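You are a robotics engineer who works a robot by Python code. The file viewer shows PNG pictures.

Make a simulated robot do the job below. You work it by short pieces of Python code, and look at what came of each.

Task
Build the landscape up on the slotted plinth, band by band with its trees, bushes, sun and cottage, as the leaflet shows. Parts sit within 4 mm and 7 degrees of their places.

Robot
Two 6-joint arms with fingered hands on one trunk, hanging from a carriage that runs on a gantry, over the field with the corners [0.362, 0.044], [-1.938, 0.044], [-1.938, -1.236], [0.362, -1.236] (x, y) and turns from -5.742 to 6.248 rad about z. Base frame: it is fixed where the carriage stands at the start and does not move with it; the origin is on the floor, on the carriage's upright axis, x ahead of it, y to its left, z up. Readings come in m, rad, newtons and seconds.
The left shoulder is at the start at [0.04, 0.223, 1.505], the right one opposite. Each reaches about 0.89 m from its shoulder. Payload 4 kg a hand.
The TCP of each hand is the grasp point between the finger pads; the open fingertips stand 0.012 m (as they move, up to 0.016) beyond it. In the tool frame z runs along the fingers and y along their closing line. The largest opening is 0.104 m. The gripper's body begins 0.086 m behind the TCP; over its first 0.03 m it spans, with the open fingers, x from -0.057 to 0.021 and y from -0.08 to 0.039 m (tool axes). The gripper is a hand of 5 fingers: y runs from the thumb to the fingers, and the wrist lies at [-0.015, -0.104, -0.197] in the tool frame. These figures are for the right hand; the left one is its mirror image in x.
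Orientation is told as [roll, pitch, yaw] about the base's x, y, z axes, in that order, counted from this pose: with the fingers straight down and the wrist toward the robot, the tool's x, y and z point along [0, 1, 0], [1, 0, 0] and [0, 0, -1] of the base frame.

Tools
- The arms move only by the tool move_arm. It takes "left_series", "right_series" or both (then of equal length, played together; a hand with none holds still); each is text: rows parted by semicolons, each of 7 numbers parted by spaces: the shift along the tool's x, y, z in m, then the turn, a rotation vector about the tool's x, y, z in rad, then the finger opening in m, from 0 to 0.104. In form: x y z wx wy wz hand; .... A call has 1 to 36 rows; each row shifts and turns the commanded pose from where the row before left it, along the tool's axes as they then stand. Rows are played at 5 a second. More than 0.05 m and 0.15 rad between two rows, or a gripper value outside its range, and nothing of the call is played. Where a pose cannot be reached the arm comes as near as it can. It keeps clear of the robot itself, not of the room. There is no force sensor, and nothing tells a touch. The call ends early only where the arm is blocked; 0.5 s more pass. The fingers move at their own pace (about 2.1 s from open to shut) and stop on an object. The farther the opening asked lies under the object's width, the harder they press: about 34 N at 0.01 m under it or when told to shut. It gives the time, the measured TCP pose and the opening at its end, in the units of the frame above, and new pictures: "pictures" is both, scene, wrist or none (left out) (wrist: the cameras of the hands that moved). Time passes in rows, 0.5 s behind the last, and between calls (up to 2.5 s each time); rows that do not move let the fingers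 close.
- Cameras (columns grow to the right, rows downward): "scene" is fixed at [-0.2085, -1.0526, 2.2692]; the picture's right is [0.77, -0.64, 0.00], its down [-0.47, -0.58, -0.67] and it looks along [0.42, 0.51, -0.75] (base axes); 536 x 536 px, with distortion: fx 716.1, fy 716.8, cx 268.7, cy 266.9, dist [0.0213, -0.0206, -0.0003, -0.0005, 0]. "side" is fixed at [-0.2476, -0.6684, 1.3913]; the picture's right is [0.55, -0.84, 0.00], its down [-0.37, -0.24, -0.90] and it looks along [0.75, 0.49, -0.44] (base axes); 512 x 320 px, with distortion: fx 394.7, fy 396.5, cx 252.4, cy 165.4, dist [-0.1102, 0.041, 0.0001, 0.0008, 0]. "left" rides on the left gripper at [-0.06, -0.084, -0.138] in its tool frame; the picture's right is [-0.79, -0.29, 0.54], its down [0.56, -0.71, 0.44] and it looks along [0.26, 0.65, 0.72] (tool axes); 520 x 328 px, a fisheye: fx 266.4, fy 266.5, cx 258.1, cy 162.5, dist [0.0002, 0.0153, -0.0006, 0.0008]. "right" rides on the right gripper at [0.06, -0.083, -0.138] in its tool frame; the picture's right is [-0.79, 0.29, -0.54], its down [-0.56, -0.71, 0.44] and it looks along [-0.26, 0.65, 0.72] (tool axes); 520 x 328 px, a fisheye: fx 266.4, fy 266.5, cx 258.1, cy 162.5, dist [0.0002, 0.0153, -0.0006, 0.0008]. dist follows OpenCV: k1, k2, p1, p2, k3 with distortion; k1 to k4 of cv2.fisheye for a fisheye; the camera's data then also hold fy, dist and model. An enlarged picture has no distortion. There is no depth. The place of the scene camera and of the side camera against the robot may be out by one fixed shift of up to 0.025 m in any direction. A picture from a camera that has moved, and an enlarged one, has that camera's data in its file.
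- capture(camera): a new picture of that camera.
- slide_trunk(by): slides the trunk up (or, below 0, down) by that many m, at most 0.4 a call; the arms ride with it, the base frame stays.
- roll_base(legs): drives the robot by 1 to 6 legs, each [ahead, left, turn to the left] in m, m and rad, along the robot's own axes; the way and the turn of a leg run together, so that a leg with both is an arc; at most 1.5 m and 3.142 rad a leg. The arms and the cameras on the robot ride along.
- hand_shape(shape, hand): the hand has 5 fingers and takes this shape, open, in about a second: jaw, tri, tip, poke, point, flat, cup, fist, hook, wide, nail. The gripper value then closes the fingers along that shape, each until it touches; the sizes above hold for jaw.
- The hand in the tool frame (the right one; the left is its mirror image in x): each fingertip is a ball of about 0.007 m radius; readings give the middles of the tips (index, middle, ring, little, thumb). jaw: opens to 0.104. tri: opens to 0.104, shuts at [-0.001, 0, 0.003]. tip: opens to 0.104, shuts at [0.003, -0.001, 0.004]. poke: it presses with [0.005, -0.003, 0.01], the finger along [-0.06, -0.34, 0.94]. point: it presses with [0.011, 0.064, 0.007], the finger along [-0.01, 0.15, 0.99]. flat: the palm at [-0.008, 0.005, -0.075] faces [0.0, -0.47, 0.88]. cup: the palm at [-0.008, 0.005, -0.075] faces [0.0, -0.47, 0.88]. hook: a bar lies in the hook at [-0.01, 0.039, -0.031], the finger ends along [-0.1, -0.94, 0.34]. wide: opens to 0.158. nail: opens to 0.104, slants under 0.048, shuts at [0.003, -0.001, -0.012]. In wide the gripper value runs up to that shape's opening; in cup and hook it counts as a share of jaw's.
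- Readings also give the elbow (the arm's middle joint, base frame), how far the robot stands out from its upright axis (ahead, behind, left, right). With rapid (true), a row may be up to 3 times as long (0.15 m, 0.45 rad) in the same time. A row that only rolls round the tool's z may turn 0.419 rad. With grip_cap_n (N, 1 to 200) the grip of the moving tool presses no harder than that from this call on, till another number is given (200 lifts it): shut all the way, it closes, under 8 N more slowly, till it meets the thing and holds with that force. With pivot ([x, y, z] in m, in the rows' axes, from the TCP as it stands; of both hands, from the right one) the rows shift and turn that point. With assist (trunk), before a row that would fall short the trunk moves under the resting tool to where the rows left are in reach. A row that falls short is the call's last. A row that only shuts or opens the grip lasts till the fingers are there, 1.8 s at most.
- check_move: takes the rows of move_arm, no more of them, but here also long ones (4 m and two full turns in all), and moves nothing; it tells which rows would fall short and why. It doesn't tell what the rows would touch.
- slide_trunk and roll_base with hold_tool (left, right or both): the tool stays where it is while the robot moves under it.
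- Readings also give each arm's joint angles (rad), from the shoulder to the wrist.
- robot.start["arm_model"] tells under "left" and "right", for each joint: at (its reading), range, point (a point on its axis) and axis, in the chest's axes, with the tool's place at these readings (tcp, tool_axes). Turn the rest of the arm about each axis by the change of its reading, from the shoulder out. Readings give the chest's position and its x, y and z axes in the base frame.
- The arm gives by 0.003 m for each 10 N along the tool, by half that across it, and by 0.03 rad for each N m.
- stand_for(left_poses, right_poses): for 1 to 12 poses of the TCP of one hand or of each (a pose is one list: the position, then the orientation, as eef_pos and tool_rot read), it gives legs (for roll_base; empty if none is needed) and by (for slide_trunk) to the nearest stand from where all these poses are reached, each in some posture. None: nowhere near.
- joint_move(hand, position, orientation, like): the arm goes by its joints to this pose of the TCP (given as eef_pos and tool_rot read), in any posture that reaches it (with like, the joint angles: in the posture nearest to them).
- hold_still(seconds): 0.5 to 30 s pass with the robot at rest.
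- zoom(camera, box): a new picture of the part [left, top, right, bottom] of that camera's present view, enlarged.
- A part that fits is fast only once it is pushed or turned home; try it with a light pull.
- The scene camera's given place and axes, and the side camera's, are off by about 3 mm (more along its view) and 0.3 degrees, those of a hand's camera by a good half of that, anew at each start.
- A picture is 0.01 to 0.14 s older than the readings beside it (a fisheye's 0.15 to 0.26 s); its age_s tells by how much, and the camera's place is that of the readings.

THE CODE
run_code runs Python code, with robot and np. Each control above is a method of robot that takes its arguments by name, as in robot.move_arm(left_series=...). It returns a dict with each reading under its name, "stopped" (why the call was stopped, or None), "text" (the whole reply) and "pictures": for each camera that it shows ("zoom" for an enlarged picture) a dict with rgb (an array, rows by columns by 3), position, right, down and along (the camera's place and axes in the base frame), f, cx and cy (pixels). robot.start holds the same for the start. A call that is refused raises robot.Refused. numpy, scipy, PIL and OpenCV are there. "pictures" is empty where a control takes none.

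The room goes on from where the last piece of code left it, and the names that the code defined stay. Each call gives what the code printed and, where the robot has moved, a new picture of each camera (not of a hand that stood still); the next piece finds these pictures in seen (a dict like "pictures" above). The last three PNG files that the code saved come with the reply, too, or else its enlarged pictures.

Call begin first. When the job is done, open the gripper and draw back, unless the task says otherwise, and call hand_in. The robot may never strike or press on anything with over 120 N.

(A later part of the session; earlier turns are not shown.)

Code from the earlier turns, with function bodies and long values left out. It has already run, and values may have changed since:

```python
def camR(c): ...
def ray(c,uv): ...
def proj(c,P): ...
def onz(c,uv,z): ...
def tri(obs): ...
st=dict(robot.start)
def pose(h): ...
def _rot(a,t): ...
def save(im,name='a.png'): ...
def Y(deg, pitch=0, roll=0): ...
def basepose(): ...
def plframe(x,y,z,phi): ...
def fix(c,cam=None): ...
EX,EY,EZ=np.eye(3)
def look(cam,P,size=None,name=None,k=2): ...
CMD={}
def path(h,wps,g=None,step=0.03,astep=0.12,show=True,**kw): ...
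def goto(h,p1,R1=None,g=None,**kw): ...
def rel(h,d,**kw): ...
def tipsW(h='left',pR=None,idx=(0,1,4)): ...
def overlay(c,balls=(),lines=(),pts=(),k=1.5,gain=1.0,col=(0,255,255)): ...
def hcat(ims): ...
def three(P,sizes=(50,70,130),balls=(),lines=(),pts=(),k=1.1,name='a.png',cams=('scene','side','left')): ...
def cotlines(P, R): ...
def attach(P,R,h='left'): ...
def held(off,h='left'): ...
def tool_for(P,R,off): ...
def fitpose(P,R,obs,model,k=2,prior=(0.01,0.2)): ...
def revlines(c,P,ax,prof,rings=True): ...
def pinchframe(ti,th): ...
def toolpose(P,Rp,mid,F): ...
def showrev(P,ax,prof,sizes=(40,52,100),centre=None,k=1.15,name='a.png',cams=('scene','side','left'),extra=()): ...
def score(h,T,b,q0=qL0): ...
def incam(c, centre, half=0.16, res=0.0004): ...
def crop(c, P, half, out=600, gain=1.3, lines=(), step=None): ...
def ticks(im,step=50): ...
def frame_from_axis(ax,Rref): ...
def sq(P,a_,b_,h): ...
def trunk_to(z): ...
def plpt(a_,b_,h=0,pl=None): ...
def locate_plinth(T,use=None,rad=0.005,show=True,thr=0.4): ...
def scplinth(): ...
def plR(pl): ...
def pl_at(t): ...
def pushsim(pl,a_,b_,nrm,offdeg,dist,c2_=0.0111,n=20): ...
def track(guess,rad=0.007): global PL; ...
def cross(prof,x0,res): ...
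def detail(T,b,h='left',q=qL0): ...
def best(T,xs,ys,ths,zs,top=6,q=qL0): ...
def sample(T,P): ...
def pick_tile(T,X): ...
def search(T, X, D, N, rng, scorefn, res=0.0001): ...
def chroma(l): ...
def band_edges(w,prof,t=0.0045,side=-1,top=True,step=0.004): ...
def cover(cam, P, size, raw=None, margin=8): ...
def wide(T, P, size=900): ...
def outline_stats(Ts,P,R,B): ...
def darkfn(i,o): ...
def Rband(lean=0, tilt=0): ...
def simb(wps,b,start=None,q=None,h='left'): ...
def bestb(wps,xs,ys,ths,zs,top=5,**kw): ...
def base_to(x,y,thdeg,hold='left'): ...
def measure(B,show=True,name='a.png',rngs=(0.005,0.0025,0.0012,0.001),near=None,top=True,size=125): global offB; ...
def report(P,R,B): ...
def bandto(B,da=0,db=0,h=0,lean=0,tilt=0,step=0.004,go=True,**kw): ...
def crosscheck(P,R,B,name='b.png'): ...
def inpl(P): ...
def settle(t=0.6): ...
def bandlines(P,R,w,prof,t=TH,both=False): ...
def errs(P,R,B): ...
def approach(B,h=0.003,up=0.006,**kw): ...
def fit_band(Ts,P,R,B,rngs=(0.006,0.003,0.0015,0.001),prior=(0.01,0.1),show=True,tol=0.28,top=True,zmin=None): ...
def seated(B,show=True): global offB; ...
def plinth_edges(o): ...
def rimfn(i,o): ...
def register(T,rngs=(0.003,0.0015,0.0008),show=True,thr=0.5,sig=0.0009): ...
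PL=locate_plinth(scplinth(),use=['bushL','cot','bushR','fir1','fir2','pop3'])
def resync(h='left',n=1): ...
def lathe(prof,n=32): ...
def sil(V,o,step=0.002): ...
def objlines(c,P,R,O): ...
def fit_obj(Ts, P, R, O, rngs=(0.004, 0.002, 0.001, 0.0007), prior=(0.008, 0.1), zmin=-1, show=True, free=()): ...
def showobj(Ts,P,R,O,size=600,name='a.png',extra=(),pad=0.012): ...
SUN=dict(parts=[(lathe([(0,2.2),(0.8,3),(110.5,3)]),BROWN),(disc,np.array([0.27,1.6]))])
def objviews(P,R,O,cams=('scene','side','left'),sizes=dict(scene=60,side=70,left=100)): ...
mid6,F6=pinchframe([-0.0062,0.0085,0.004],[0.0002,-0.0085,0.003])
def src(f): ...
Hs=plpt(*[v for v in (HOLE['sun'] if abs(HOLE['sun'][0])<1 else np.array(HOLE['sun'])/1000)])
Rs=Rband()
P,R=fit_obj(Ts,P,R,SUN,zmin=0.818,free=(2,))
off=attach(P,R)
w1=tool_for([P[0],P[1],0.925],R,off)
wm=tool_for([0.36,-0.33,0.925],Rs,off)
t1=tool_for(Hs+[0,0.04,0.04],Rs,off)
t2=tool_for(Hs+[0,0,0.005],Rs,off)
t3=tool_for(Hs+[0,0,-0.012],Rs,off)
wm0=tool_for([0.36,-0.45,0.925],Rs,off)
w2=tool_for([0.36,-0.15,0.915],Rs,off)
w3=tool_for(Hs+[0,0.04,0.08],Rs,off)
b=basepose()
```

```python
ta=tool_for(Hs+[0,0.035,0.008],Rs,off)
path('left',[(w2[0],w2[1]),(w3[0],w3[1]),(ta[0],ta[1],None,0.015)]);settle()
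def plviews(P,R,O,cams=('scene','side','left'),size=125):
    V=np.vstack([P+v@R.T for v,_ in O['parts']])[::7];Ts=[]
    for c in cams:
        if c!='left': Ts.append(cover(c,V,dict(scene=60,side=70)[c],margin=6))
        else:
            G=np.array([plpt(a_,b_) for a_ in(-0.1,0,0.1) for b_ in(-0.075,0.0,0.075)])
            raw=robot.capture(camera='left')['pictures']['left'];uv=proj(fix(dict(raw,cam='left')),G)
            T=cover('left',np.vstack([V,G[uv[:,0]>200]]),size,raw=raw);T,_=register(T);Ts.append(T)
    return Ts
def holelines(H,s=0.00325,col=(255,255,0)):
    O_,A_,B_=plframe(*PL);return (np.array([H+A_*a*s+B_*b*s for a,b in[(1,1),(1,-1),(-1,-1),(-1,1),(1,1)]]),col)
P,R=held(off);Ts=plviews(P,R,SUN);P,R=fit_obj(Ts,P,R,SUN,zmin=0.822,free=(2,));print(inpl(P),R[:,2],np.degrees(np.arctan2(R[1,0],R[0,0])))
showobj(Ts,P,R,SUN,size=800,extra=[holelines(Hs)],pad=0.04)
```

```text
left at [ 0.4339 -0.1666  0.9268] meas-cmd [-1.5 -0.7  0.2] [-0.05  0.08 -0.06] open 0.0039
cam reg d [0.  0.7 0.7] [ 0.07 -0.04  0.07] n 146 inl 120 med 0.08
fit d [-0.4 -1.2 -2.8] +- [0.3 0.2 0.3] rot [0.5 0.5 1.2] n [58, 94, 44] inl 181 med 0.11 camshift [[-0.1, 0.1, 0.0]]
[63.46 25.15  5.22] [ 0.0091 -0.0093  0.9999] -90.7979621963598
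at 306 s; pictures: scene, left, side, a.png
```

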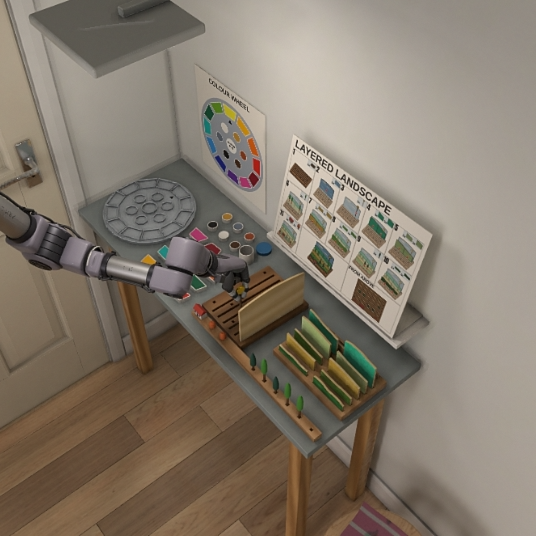

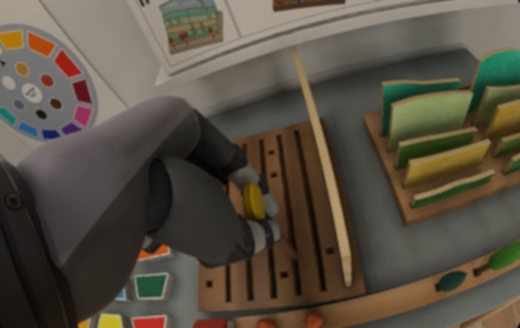

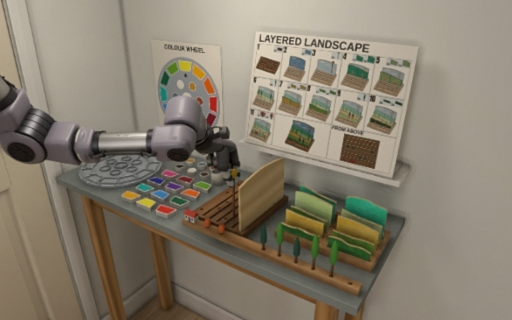

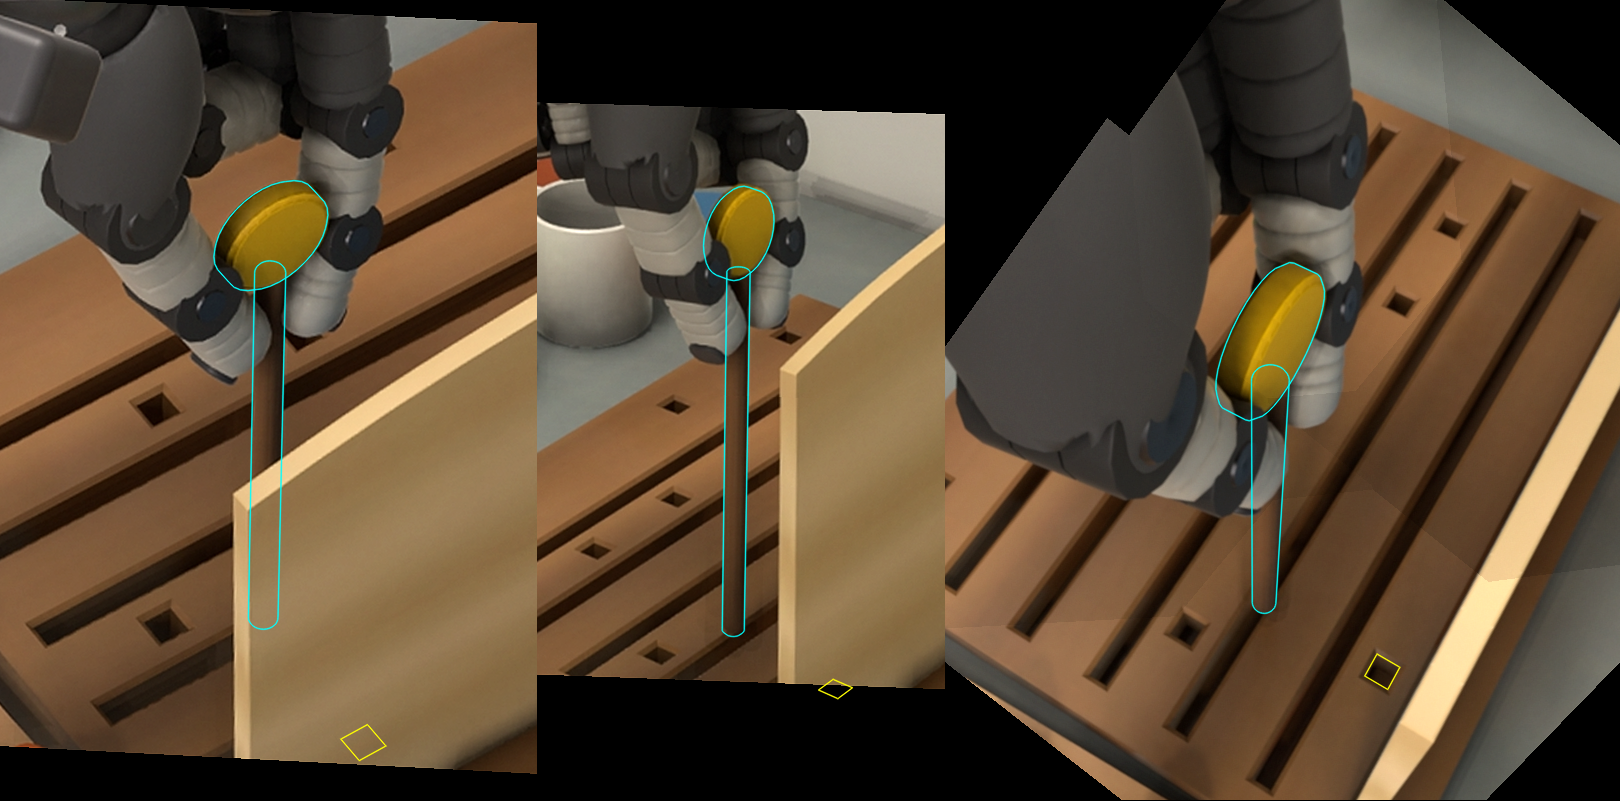

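```python
def incam(T,P,R,sh=0): Rc=camR(T[0]);return Rc.T@(P-sh-T[0]['position']),Rc.T@R
def fromcam(T,oc): Rc=camR(T[0]);return T[0]['position']+Rc@oc[0],Rc@oc[1]
oc=incam(Ts[2],P,R,SUN['sh'][2]*0.5);off=attach(P,R)
t=tool_for(Hs+[0,0,0.009],Rs,off);t2=tool_for(Hs+[0,0,0.003],Rs,off)
path('left',[(CMD['left'][0]+[0,0,0.004],None,None,0.005),(t[0],t[1],None,0.008),(t2[0],t2[1],None,0.003)],astep=0.04);settle()
P,R=held(off);Ts=plviews(P,R,SUN);P2,R2=fromcam(Ts[2],oc);print('by cam',inpl(P2),R2[:,2],'cmd',inpl(P))
SUN['sh']*=0;showobj(Ts,P2,R2,SUN,size=700,extra=[holelines(Hs)],pad=0.04)
```

```text
left at [ 0.4341 -0.1995  0.9237] meas-cmd [-0.8 -0.8 -0.6] [ 0.18 -0.12  0.  ] open 0.0039
cam reg d [0.2 0.2 0.4] [ 0.03 -0.02 -0.  ] n 76 inl 58 med 0.09
by cam [60.19 58.75  3.32] [-0.0019 -0.0014  1.    ] cmd [61.93 58.9   3.  ]
at 308 s; pictures: scene, left, side, a.png
```

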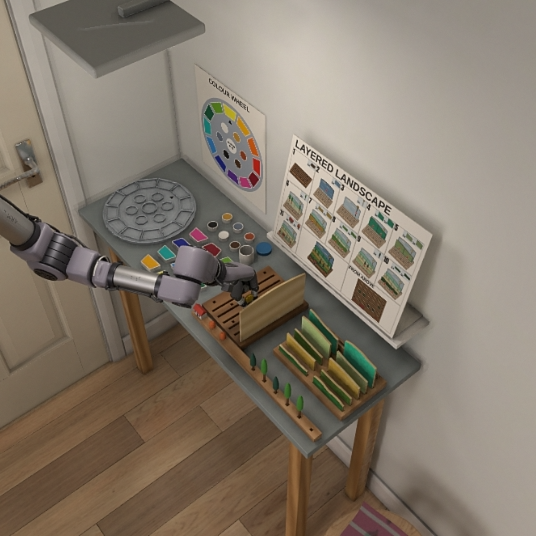

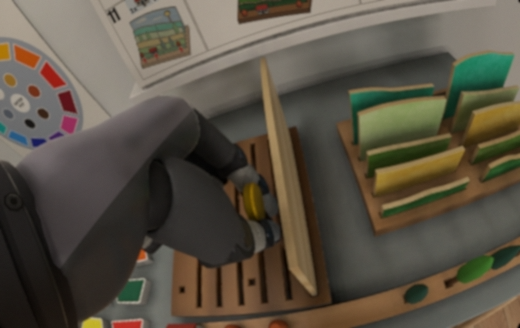

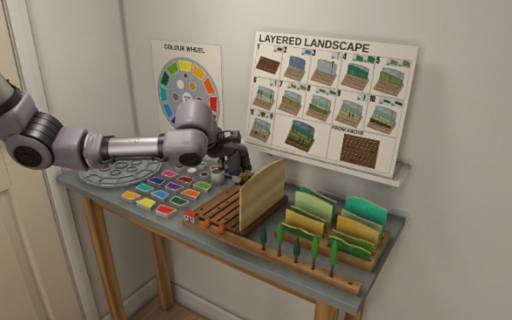

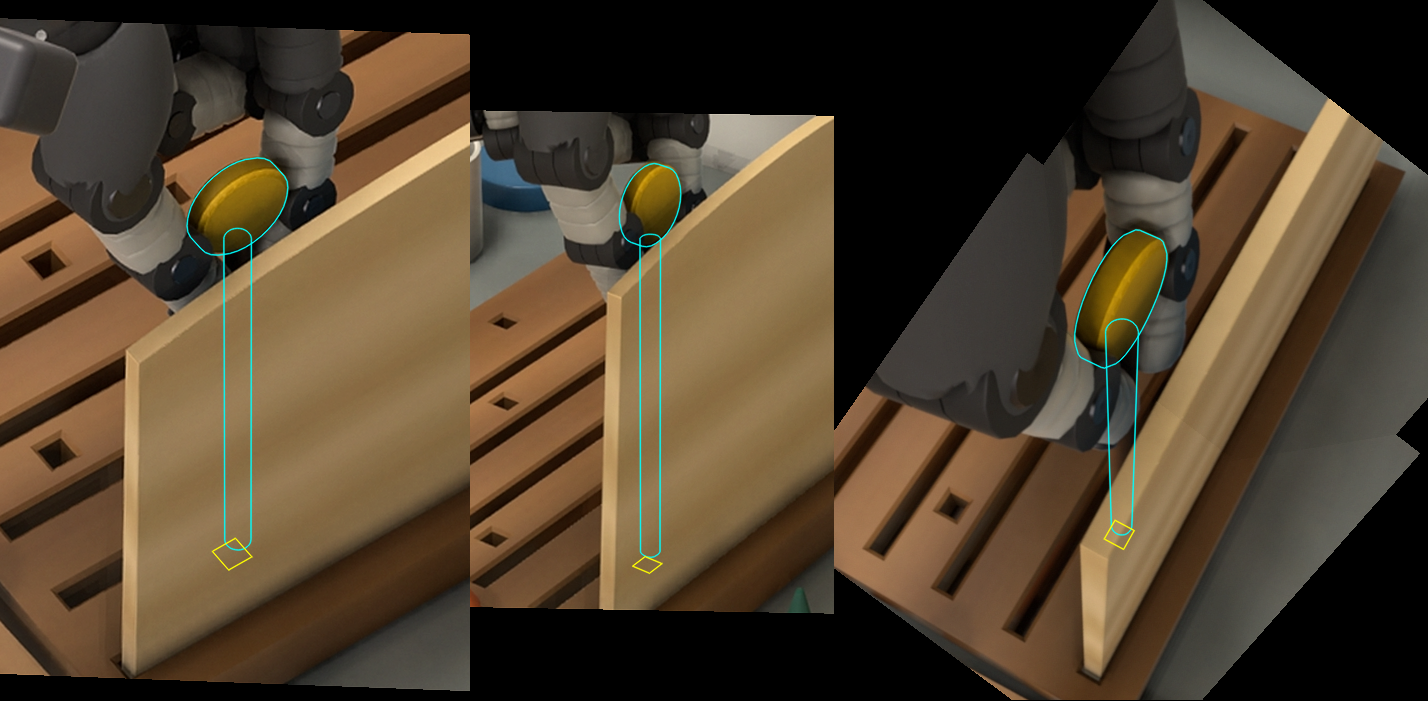

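```python
def pegto(H,Rw,h=0.003,up=0.006):
    t0=tool_for(H+[0,0,h+up],Rw,off);t1=tool_for(H+[0,0,h],Rw,off)
    path('left',[(CMD['left'][0]+[0,0,up*0.7],None,None,0.005),(t0[0],t0[1],None,0.005),(t1[0],t1[1],None,0.003)],astep=0.04,show=False);settle()
for i in range(3):
    off=attach(P2,R2);pegto(Hs,Rs)
    P,R=held(off);Ts=plviews(P,R,SUN,cams=('left',));P2,R2=fromcam(Ts[0],oc);print('by cam',inpl(P2),R2[:,2])
    if np.linalg.norm((P2-Hs)[:2])<0.0006: break
Ts=plviews(P2,R2,SUN);P3,R3=fit_obj(Ts,P2,R2,SUN,zmin=0.915,rngs=(0.001,0.0007),prior=(0.002,0.01),free=(2,));showobj(Ts,P2,R2,SUN,size=600,extra=[holelines(Hs)],pad=0.02)
```

```text
cam reg d [-0.2 -0.1 -0.2] [-0.01  0.04 -0.01] n 73 inl 65 med 0.12
by cam [63.41 60.63  4.45] [0.0032 0.0078 1.    ]
cam reg d [-0.4 -0.3  0.1] [-0.01  0.02 -0.  ] n 80 inl 67 med 0.09
by cam [61.52 57.78  2.76] [-0.0025  0.0003  1.    ]
cam reg d [-0.  -0.4 -0. ] [-0.03  0.    0.01] n 75 inl 66 med 0.1
by cam [61.64 58.85  1.88] [ 0.0047 -0.0058  1.    ]
cam reg d [-0.  -0.4 -0. ] [-0.03  0.    0.01] n 73 inl 65 med 0.08
fit d [0.4 0.  0.1] +- [1.1 1.  0.4] rot [0.3 0.  0.1] n [21, 17, 18] inl 54 med 0.09 camshift [[0.2, -0.2, 0.1]]
at 314 s; pictures: scene, side, a.png
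```

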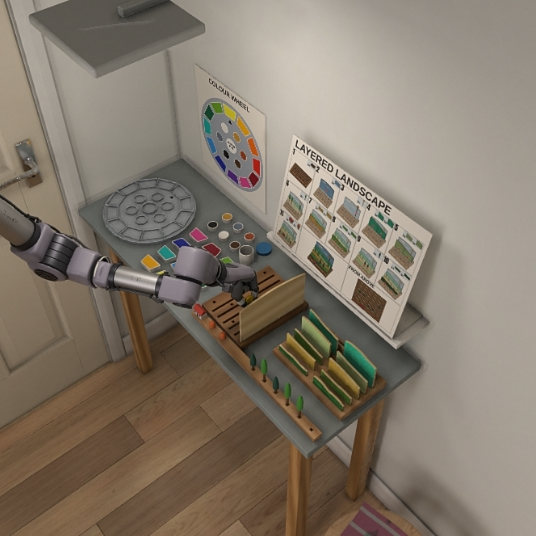

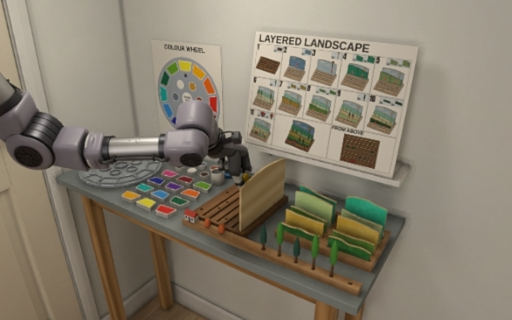

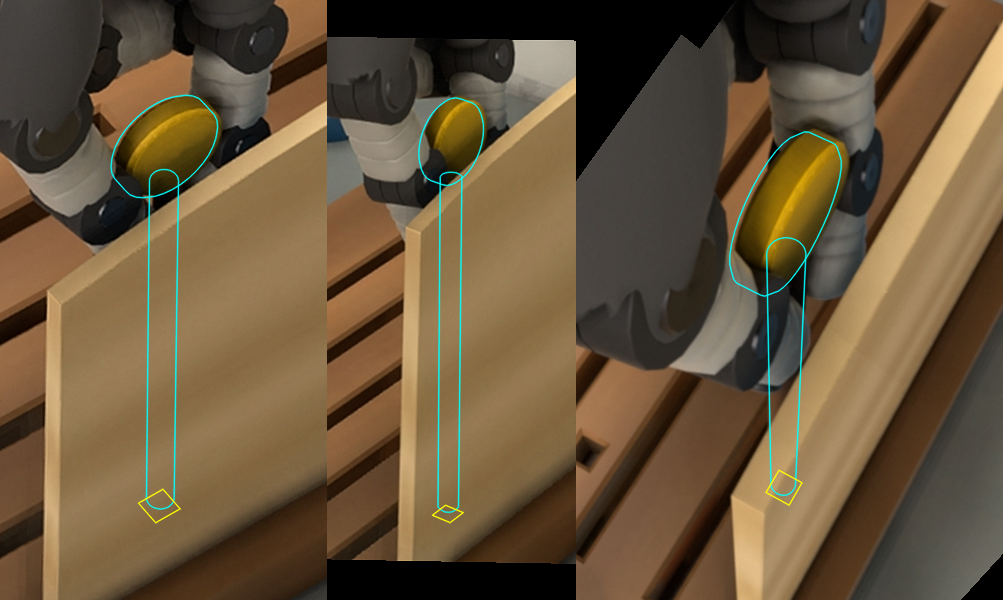

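```python
off=attach(P2,R2);ta=tool_for(Hs+[0,0.028,0.006],Rs,off)
path('left',[(CMD['left'][0]+[0,0,0.004],None,None,0.005),(ta[0],ta[1],None,0.008)]);settle()
P,R=held(off);Ts=plviews(P,R,SUN);P2,R2=fromcam(Ts[2],oc);P,R=fit_obj(Ts,P2,R2,SUN,zmin=0.822,free=(2,));print(inpl(P),R[:,2],np.degrees(np.arctan2(R[1,0],R[0,0])),st['left_fingertips'])
showobj(Ts,P,R,SUN,size=800,extra=[holelines(Hs)],pad=0.02)
```

```text
left at [ 0.4319 -0.1705  0.9272] meas-cmd [-1.7 -0.1  0.2] [0.06 0.12 0.2 ] open 0.0025
cam reg d [-0.1  0.  -0.4] [0.01 0.05 0.02] n 144 inl 122 med 0.11
fit d [-0.5  1.2 -0.3] +- [0.4 0.3 0.3] rot [ 0.8  0.7 -0.8] n [54, 94, 45] inl 178 med 0.12 camshift [[0.1, -0.2, 0.1]]
[63.21 28.73  6.68] [ 0.0091 -0.0132  0.9999] -92.59914907130536 [[-0.0057, 0.0077, 0.004], [0.0097, -0.0026, -0.0573], [0.0274, -0.0052, -0.0638], [0.0427, -0.008, -0.0685], [0.0003, -0.008, 0.0033]]
at 316 s; pictures: scene, left, side, a.png
```

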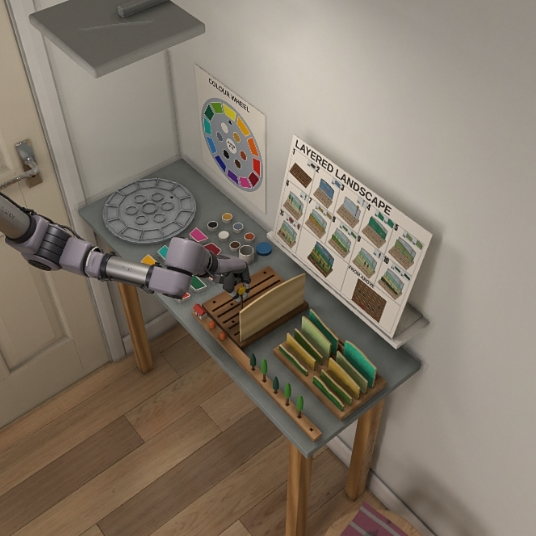

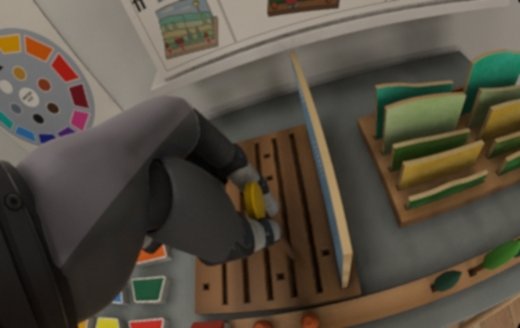

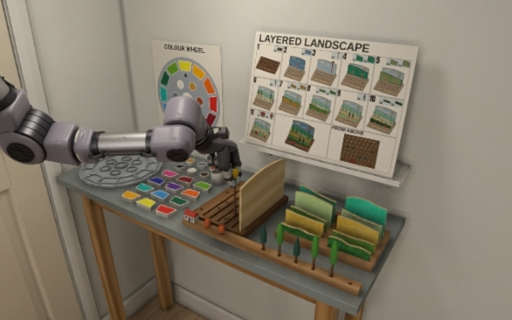

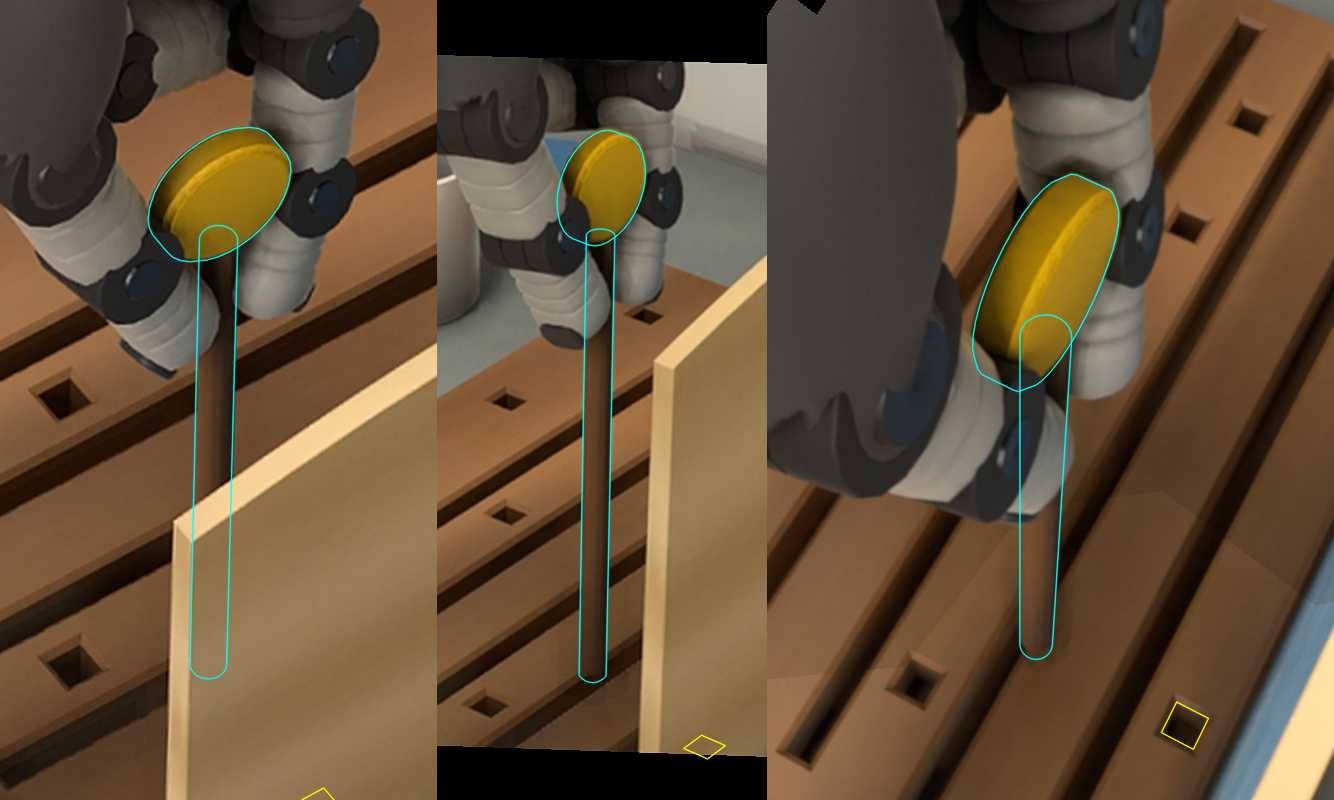

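```python
oc=incam(Ts[2],P,R,SUN['sh'][2]*0.5);off=attach(P,R);Rs=_rot(EZ,np.radians(-0.4))@Rband()
for i in range(2):
    pegto(Hs,Rs,h=0.003,up=0.004)
    P,R=held(off);Ts=plviews(P,R,SUN,cams=('left',));P2,R2=fromcam(Ts[0],oc);print('by cam',inpl(P2),R2[:,2],st['left_opening'])
    e=np.linalg.norm((P2-Hs)[:2]);off=attach(P2,R2)
    if e<0.0011: break
if e<0.0013:
    rel('left',[-(P2-Hs)[0]*0.7,-(P2-Hs)[1]*0.7,-(P2-Hs)[2]-0.005],step=0.002);settle()
P,R=held(off);Ts=plviews(P,R,SUN);P2,R2=fromcam(Ts[2],oc);print('by cam',inpl(P2),R2[:,2]);P3,R3=fit_obj(Ts,P2,R2,SUN,zmin=0.905,rngs=(0.004,0.002,0.001,0.0007),prior=(0.003,0.01),free=(2,));print(inpl(P3),inpl(P3+R3[:,2]*0.1217));showobj(Ts,P2,R2,SUN,size=600,extra=[holelines(Hs)],pad=0.02)
```

```text
cam reg d [0.  0.7 0.5] [ 0.07 -0.02  0.02] n 81 inl 71 med 0.07
by cam [62.59 59.63  2.6 ] [0.0014 0.0024 1.    ] 0.0034
left at [ 0.4322 -0.2011  0.9173] meas-cmd [-1.2 -2.3  1.7] [-0.19  0.09 -0.11] open 0.0024
cam reg d [ 0.3 -0.3  0.4] [-0.01 -0.03 -0.01] n 72 inl 62 med 0.09
by cam [61.94 59.61 -5.69] [0.0006 0.0032 1.    ]
fit d [2.  1.4 0.4] +- [1.7 1.4 2.5] rot [-0.1  0.2  0. ] n [1, 0, 3] inl 3 med 0.1 camshift [[-0.1, -0.3, -0.1]]
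[59.98 58.1  -5.27] [ 59.6   57.52 116.43]
at 321 s; pictures: scene, left, side, a.png
```

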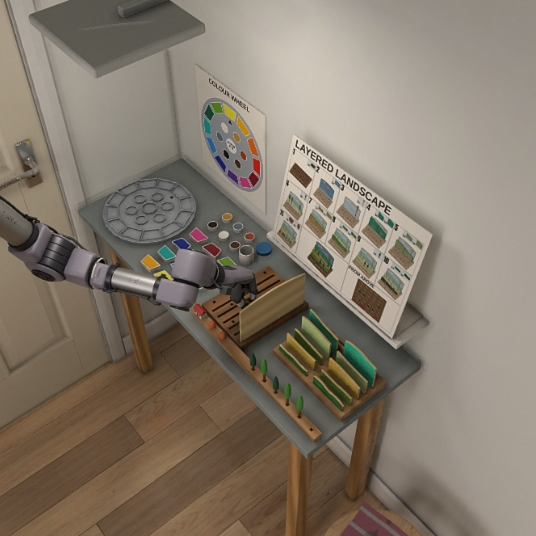

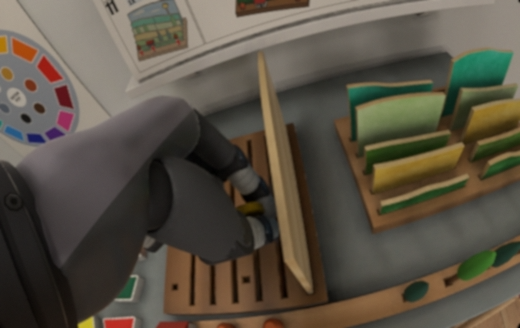

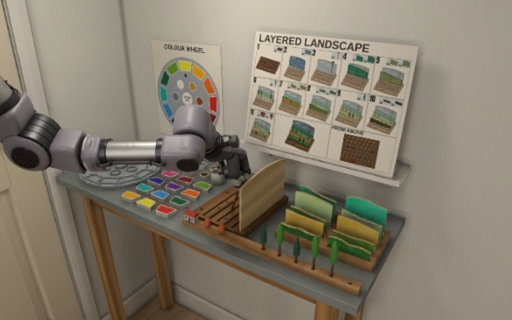

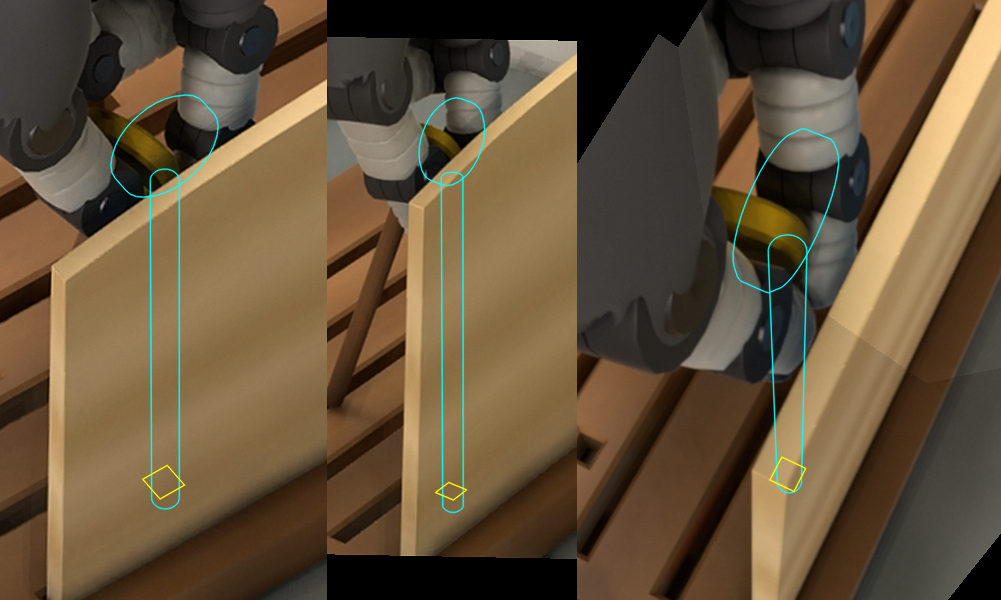

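```python
p,Rt=pose('left');print(p,st['left_fingertips'],st['left_opening'])
V=[look('scene',p+[0,0.01,-0.02],70),look('side',p+[0,0.015,-0.04],90),look('left',p,110)]
save(hcat([overlay(c,k=1.2 if c['cam']!='side' else 1.4,gain=1.4) for c in V]));print([c['rgb'].shape for c in V])
```

```text
[ 0.432  -0.2008  0.9168] [[-0.0065, 0.0051, 0.0036], [0.0099, -0.0044, -0.0531], [0.027, -0.0054, -0.0608], [0.042, -0.009, -0.0671], [0.0, -0.0062, 0.0022]] 0.0021
[(536, 536, 3), (320, 512, 3), (520, 520, 3)]
at 321 s; pictures: a.png
```

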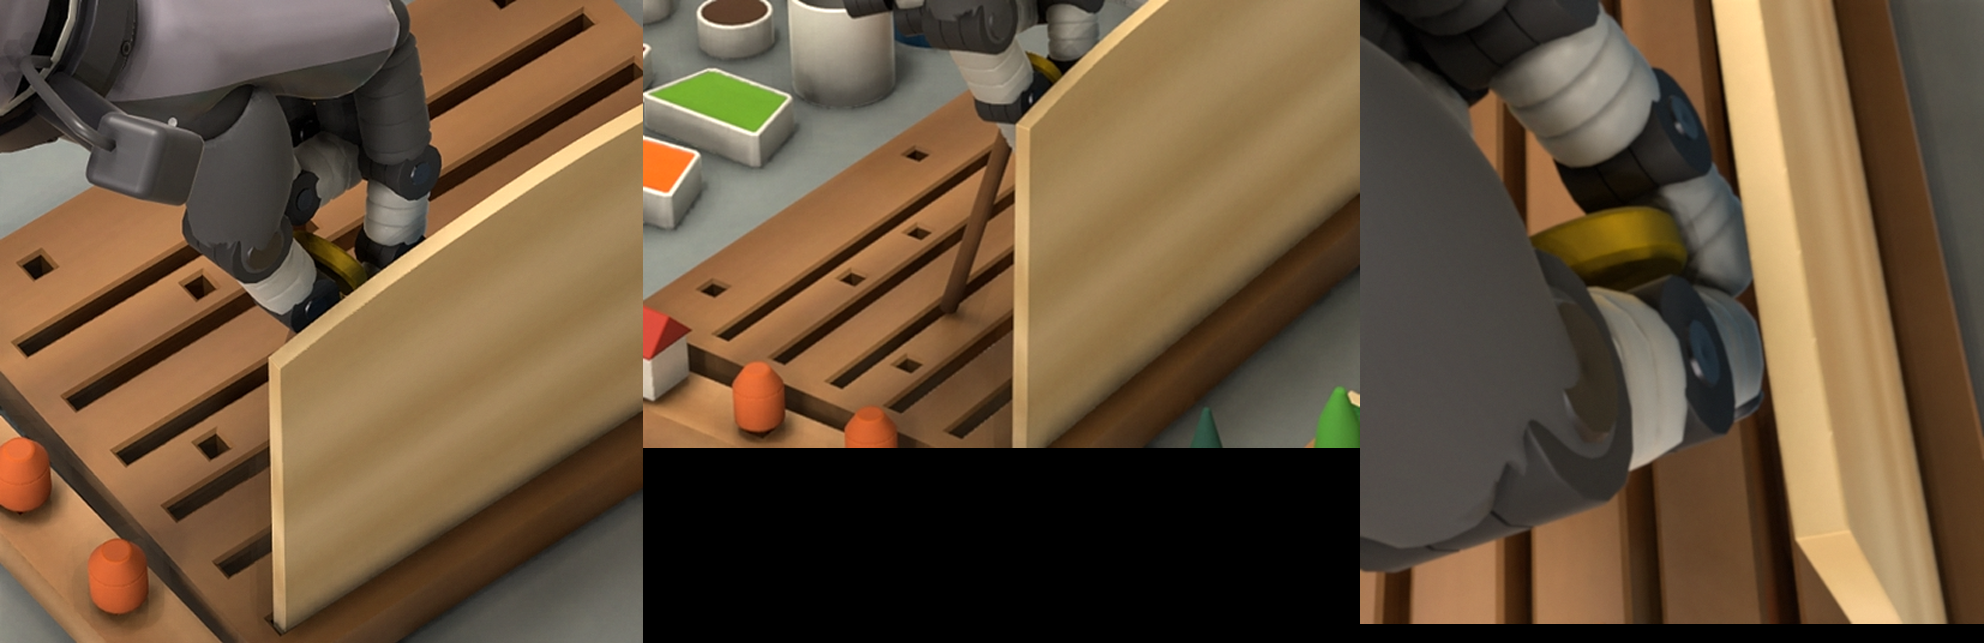

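```python
F=onz(V[1],((950-643)/1.4,311/1.4),PL[2]+0.001);print('foot',inpl(F))
o,d=ray(V[1],((1000-643)/1.4,140/1.4));
# disc centre from scene and wrist
D0=tri([(V[0],(325/1.2,268/1.2)),(V[2],((1606-1360)/1.2,255/1.2))]) if False else None
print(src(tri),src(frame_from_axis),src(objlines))
print(inpl(tipsW('left',idx=(0,4))[0]),inpl(tipsW('left',idx=(0,4))[1]))
```

```text
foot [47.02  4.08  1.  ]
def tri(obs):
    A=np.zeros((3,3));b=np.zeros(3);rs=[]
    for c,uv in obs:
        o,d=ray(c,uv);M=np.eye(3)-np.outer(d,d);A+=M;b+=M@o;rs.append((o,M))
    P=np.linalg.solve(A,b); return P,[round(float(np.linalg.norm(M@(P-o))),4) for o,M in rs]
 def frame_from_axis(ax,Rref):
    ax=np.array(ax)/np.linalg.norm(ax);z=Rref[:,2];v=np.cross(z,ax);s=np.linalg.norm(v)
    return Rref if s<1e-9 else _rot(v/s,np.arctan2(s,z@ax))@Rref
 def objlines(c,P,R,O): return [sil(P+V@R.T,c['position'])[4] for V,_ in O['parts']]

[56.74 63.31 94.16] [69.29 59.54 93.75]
at 321 s; pictures: none, as the robot has not moved
```

```python
D0,e=tri([(V[0],(322/1.2,268/1.2)),(V[2],((1606-1360)/1.2,255/1.2))]);print(inpl(D0),e,np.linalg.norm(D0-F))
ax=(D0-F)/np.linalg.norm(D0-F);R=frame_from_axis(ax,_rot(EZ,np.radians(0))@np.eye(3));P=F.copy()
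Ts=plviews(P,R,SUN);P,R=fit_obj(Ts,P,R,SUN,zmin=0.823,free=(2,),prior=(0.003,0.15));print(inpl(P),inpl(P+R[:,2]*0.1217),R)
showobj(Ts,P,R,SUN,size=800,pad=0.02)
```

```text
[ 69.12  56.17 116.43] [0.0014, 0.0014] 0.1285544992903061
cam reg d [ 0.2 -0.3  0.3] [-0.01 -0.03 -0.01] n 68 inl 60 med 0.08
fit d [-0.9  1.1 -0.9] +- [1.9 0.7 0.8] rot [-4.4 -7.5 19.7] n [16, 58, 11] inl 76 med 0.14 camshift [[-0.4, -0.6, -0.4]]
[47.97  3.06  0.07] [ 66.73  51.26 110.23] [[ 0.9029 -0.3957 -0.1678]
 [ 0.3076  0.8677 -0.3905]
 [ 0.3001  0.301   0.9052]]
at 321 s; pictures: none, as the robot has not moved
```

```python
showobj(Ts,P,R,SUN,size=650,pad=0.02,name='b.png')
```

```text
at 321 s; pictures: b.png
```

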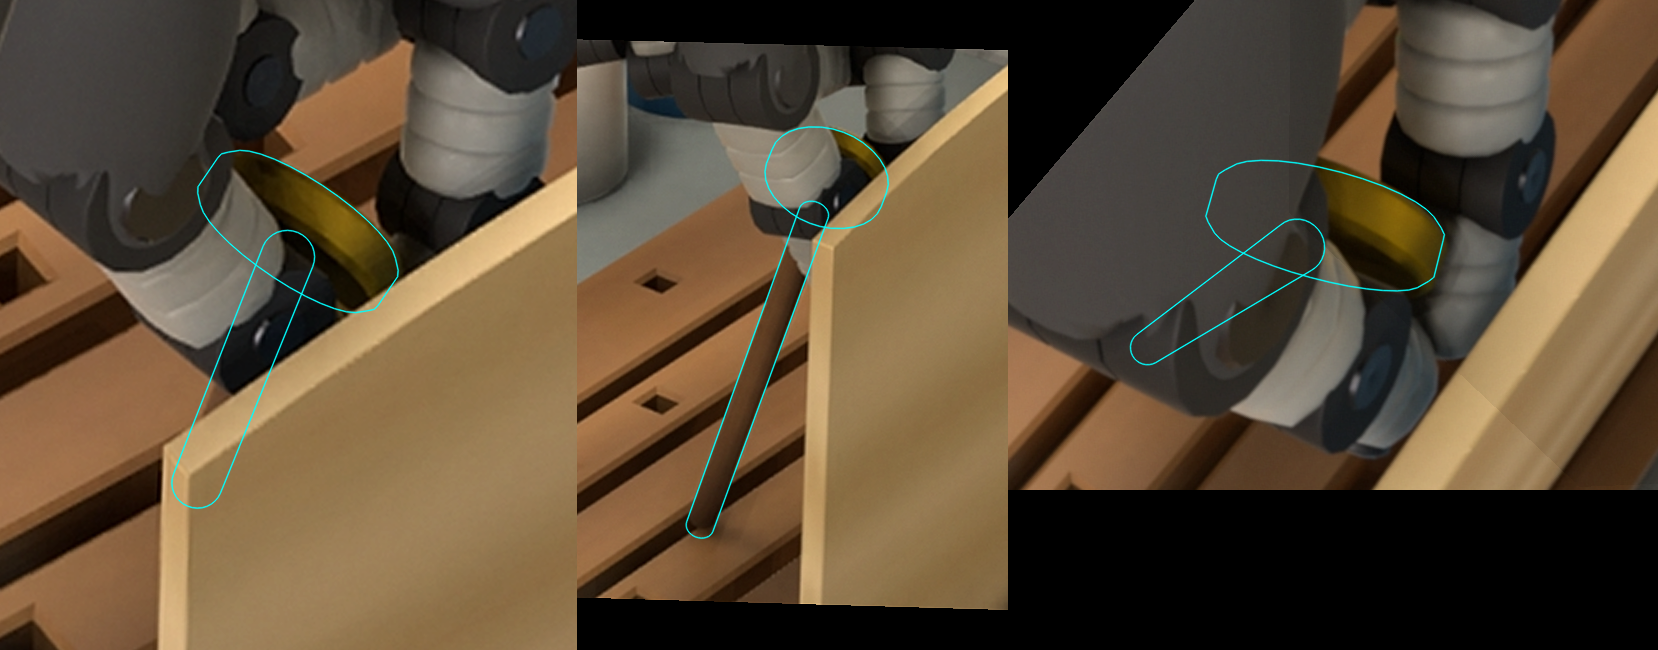

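```python
resync();print(mid6,F6)
def pinchto(Pp,Rp,g=None,step=0.003,mid=None,F=None,astep=0.04,show=False):
    t=toolpose(Pp,Rp,mid6 if mid is None else mid,F6 if F is None else F);path('left',[(t[0],t[1],g,step)],astep=astep,show=show);return t
p,Rt=CMD['left'];print(inpl(p+Rt@mid6))
pinchto(plpt(0.053,0.056,0.094),Y(-2,0,-6));settle()
print([inpl(t) for t in tipsW('left',idx=(0,4))])
Ts=plviews(P,R,SUN);D0=plpt(0.055,0.048,0.112);ax=(D0-P)/np.linalg.norm(D0-P);R=frame_from_axis(ax,R)
P,R=fit_obj(Ts,P,R,SUN,zmin=0.823,free=(2,),prior=(0.003,0.15));print(inpl(P),inpl(P+R[:,2]*0.1217),R[:,0]);showobj(Ts,P,R,SUN,size=600,pad=0.02,name='b.png')
```

```text
[-0.003   0.      0.0035] [[ 0.9359 -0.3518  0.0194]
 [ 0.3523  0.9345 -0.0514]
 [-0.      0.055   0.9985]]
[62.39 60.64 92.63]
[array([48.89, 57.78, 95.09]), array([59.71, 54.94, 95.5 ])]
cam reg d [ 0.3 -0.2 -0.2] [-0.02 -0.01 -0.02] n 131 inl 126 med 0.17
fit d [ 0.5 -2.3 -0.6] +- [2.6 1.5 2.8] rot [-1.4  2.5 -8.6] n [7, 14, 5] inl 19 med 0.12 camshift [[0.1, -0.2, -0.0]]
[47.4   5.29 -0.53] [ 56.07  46.45 113.67] [0.9648 0.2088 0.1599]
at 323 s; pictures: scene, left, side, b.png
```

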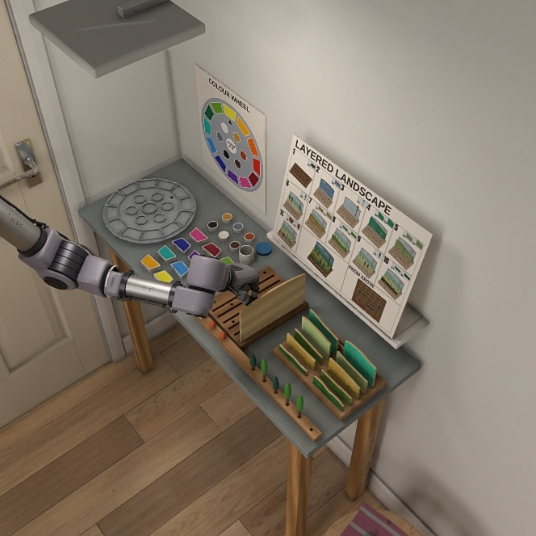

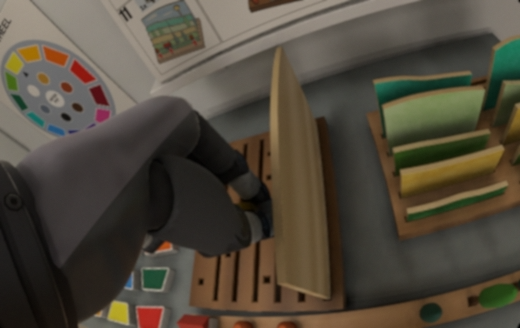

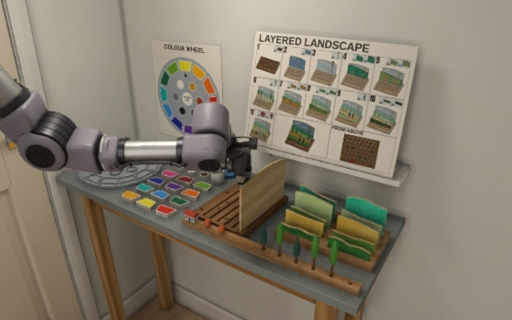

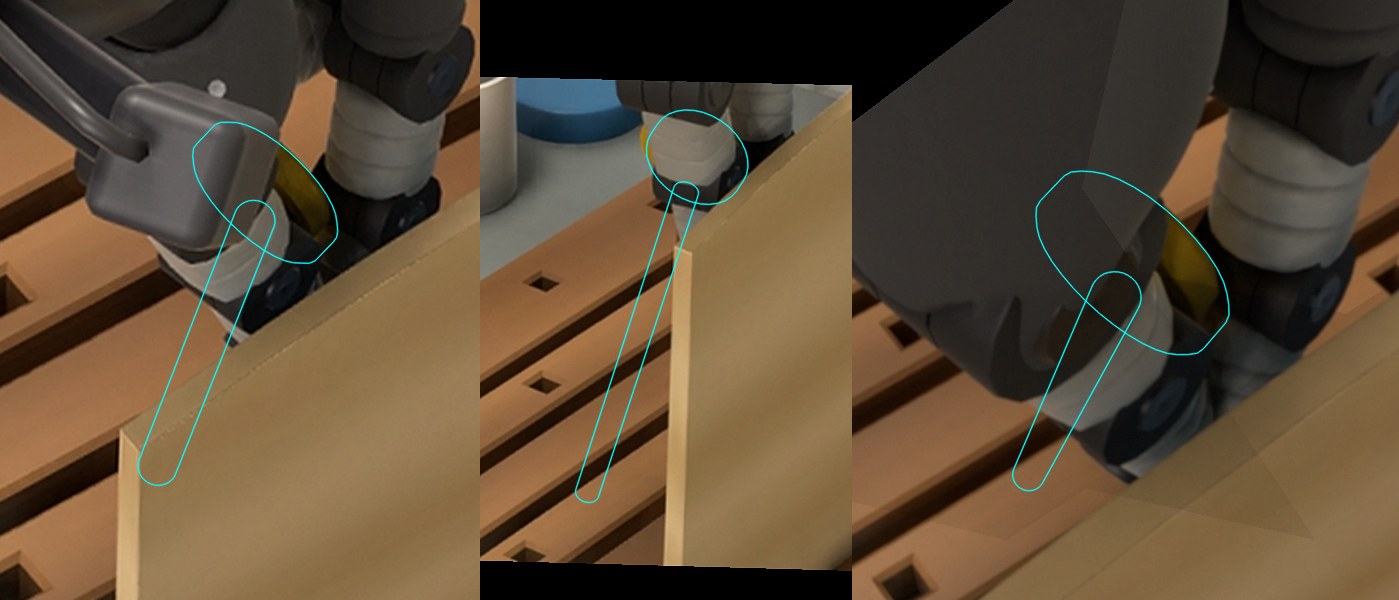

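```python
p,Rt=pose('left');print(p,st['left_fingertips'],st['left_opening'])
V=[look('scene',p+[0,0.01,-0.02],80),look('side',p+[0,0.015,-0.04],110),look('left',p+[0,0,-0.02],160)]
save(hcat([overlay(c,k=1.15 if c['cam']!='side' else 1.4,gain=1.6) for c in V]))
```

```text
[ 0.4406 -0.1972  0.9197] [[-0.0056, 0.0041, 0.0044], [0.0102, -0.0035, -0.0571], [0.0273, -0.005, -0.0643], [0.0433, -0.0078, -0.069], [0.0008, -0.005, 0.0031]] 0.0001
at 323 s; pictures: a.png
```

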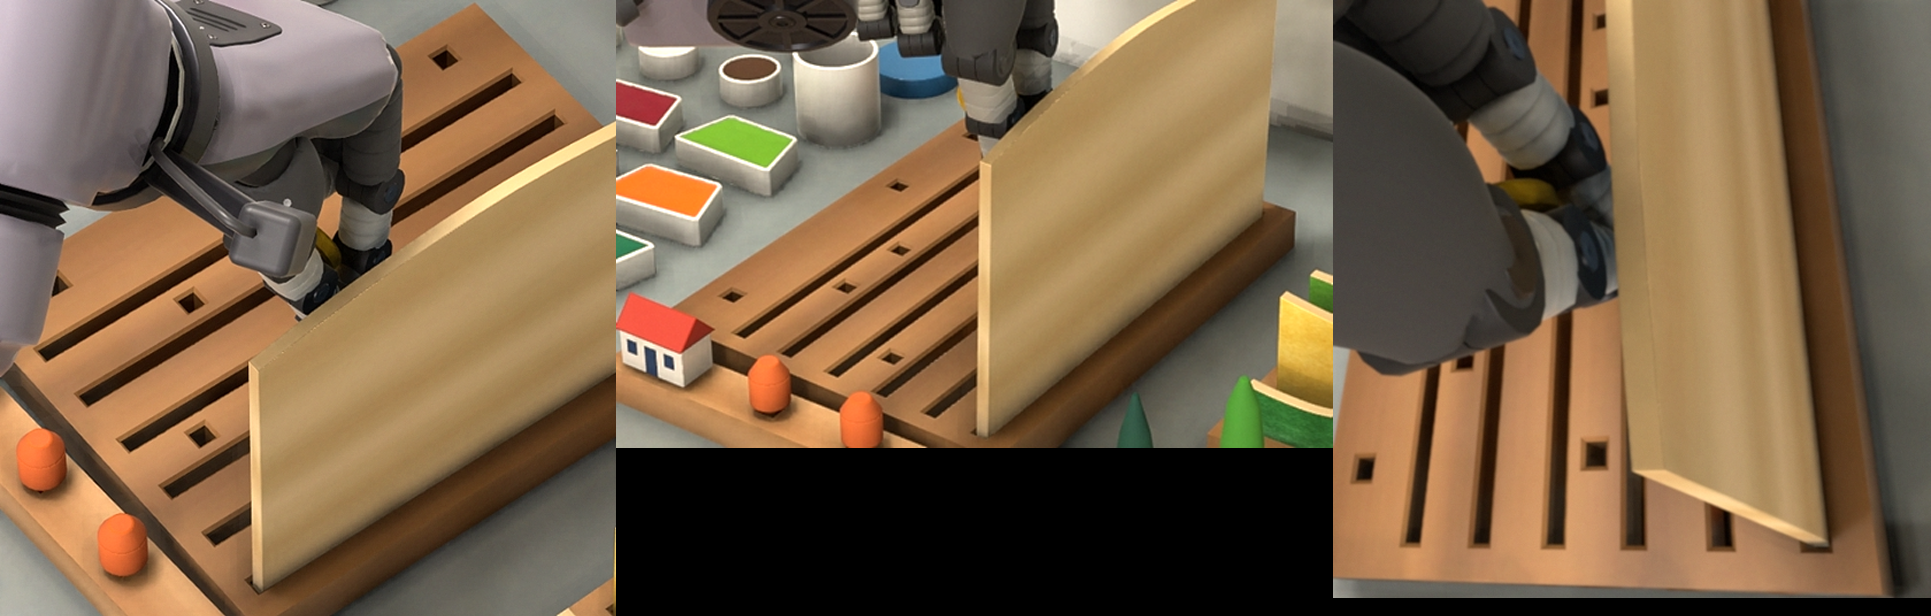

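```python
Dg=plpt(0.055,0.047,0.112)
V=[look('scene',Dg,30),look('side',Dg,30),look('left',Dg,70)]
Cs=[crop(c,Dg,0.026,out=620) for c in V]
save(hcat([overlay(c,balls=[(t,0.007) for t in tipsW('left',idx=(0,4))],pts=[Dg],k=1,gain=2.2 if i!=1 else 1.6) for i,c in enumerate(Cs)]))
```

```text
at 323 s; pictures: a.png
```

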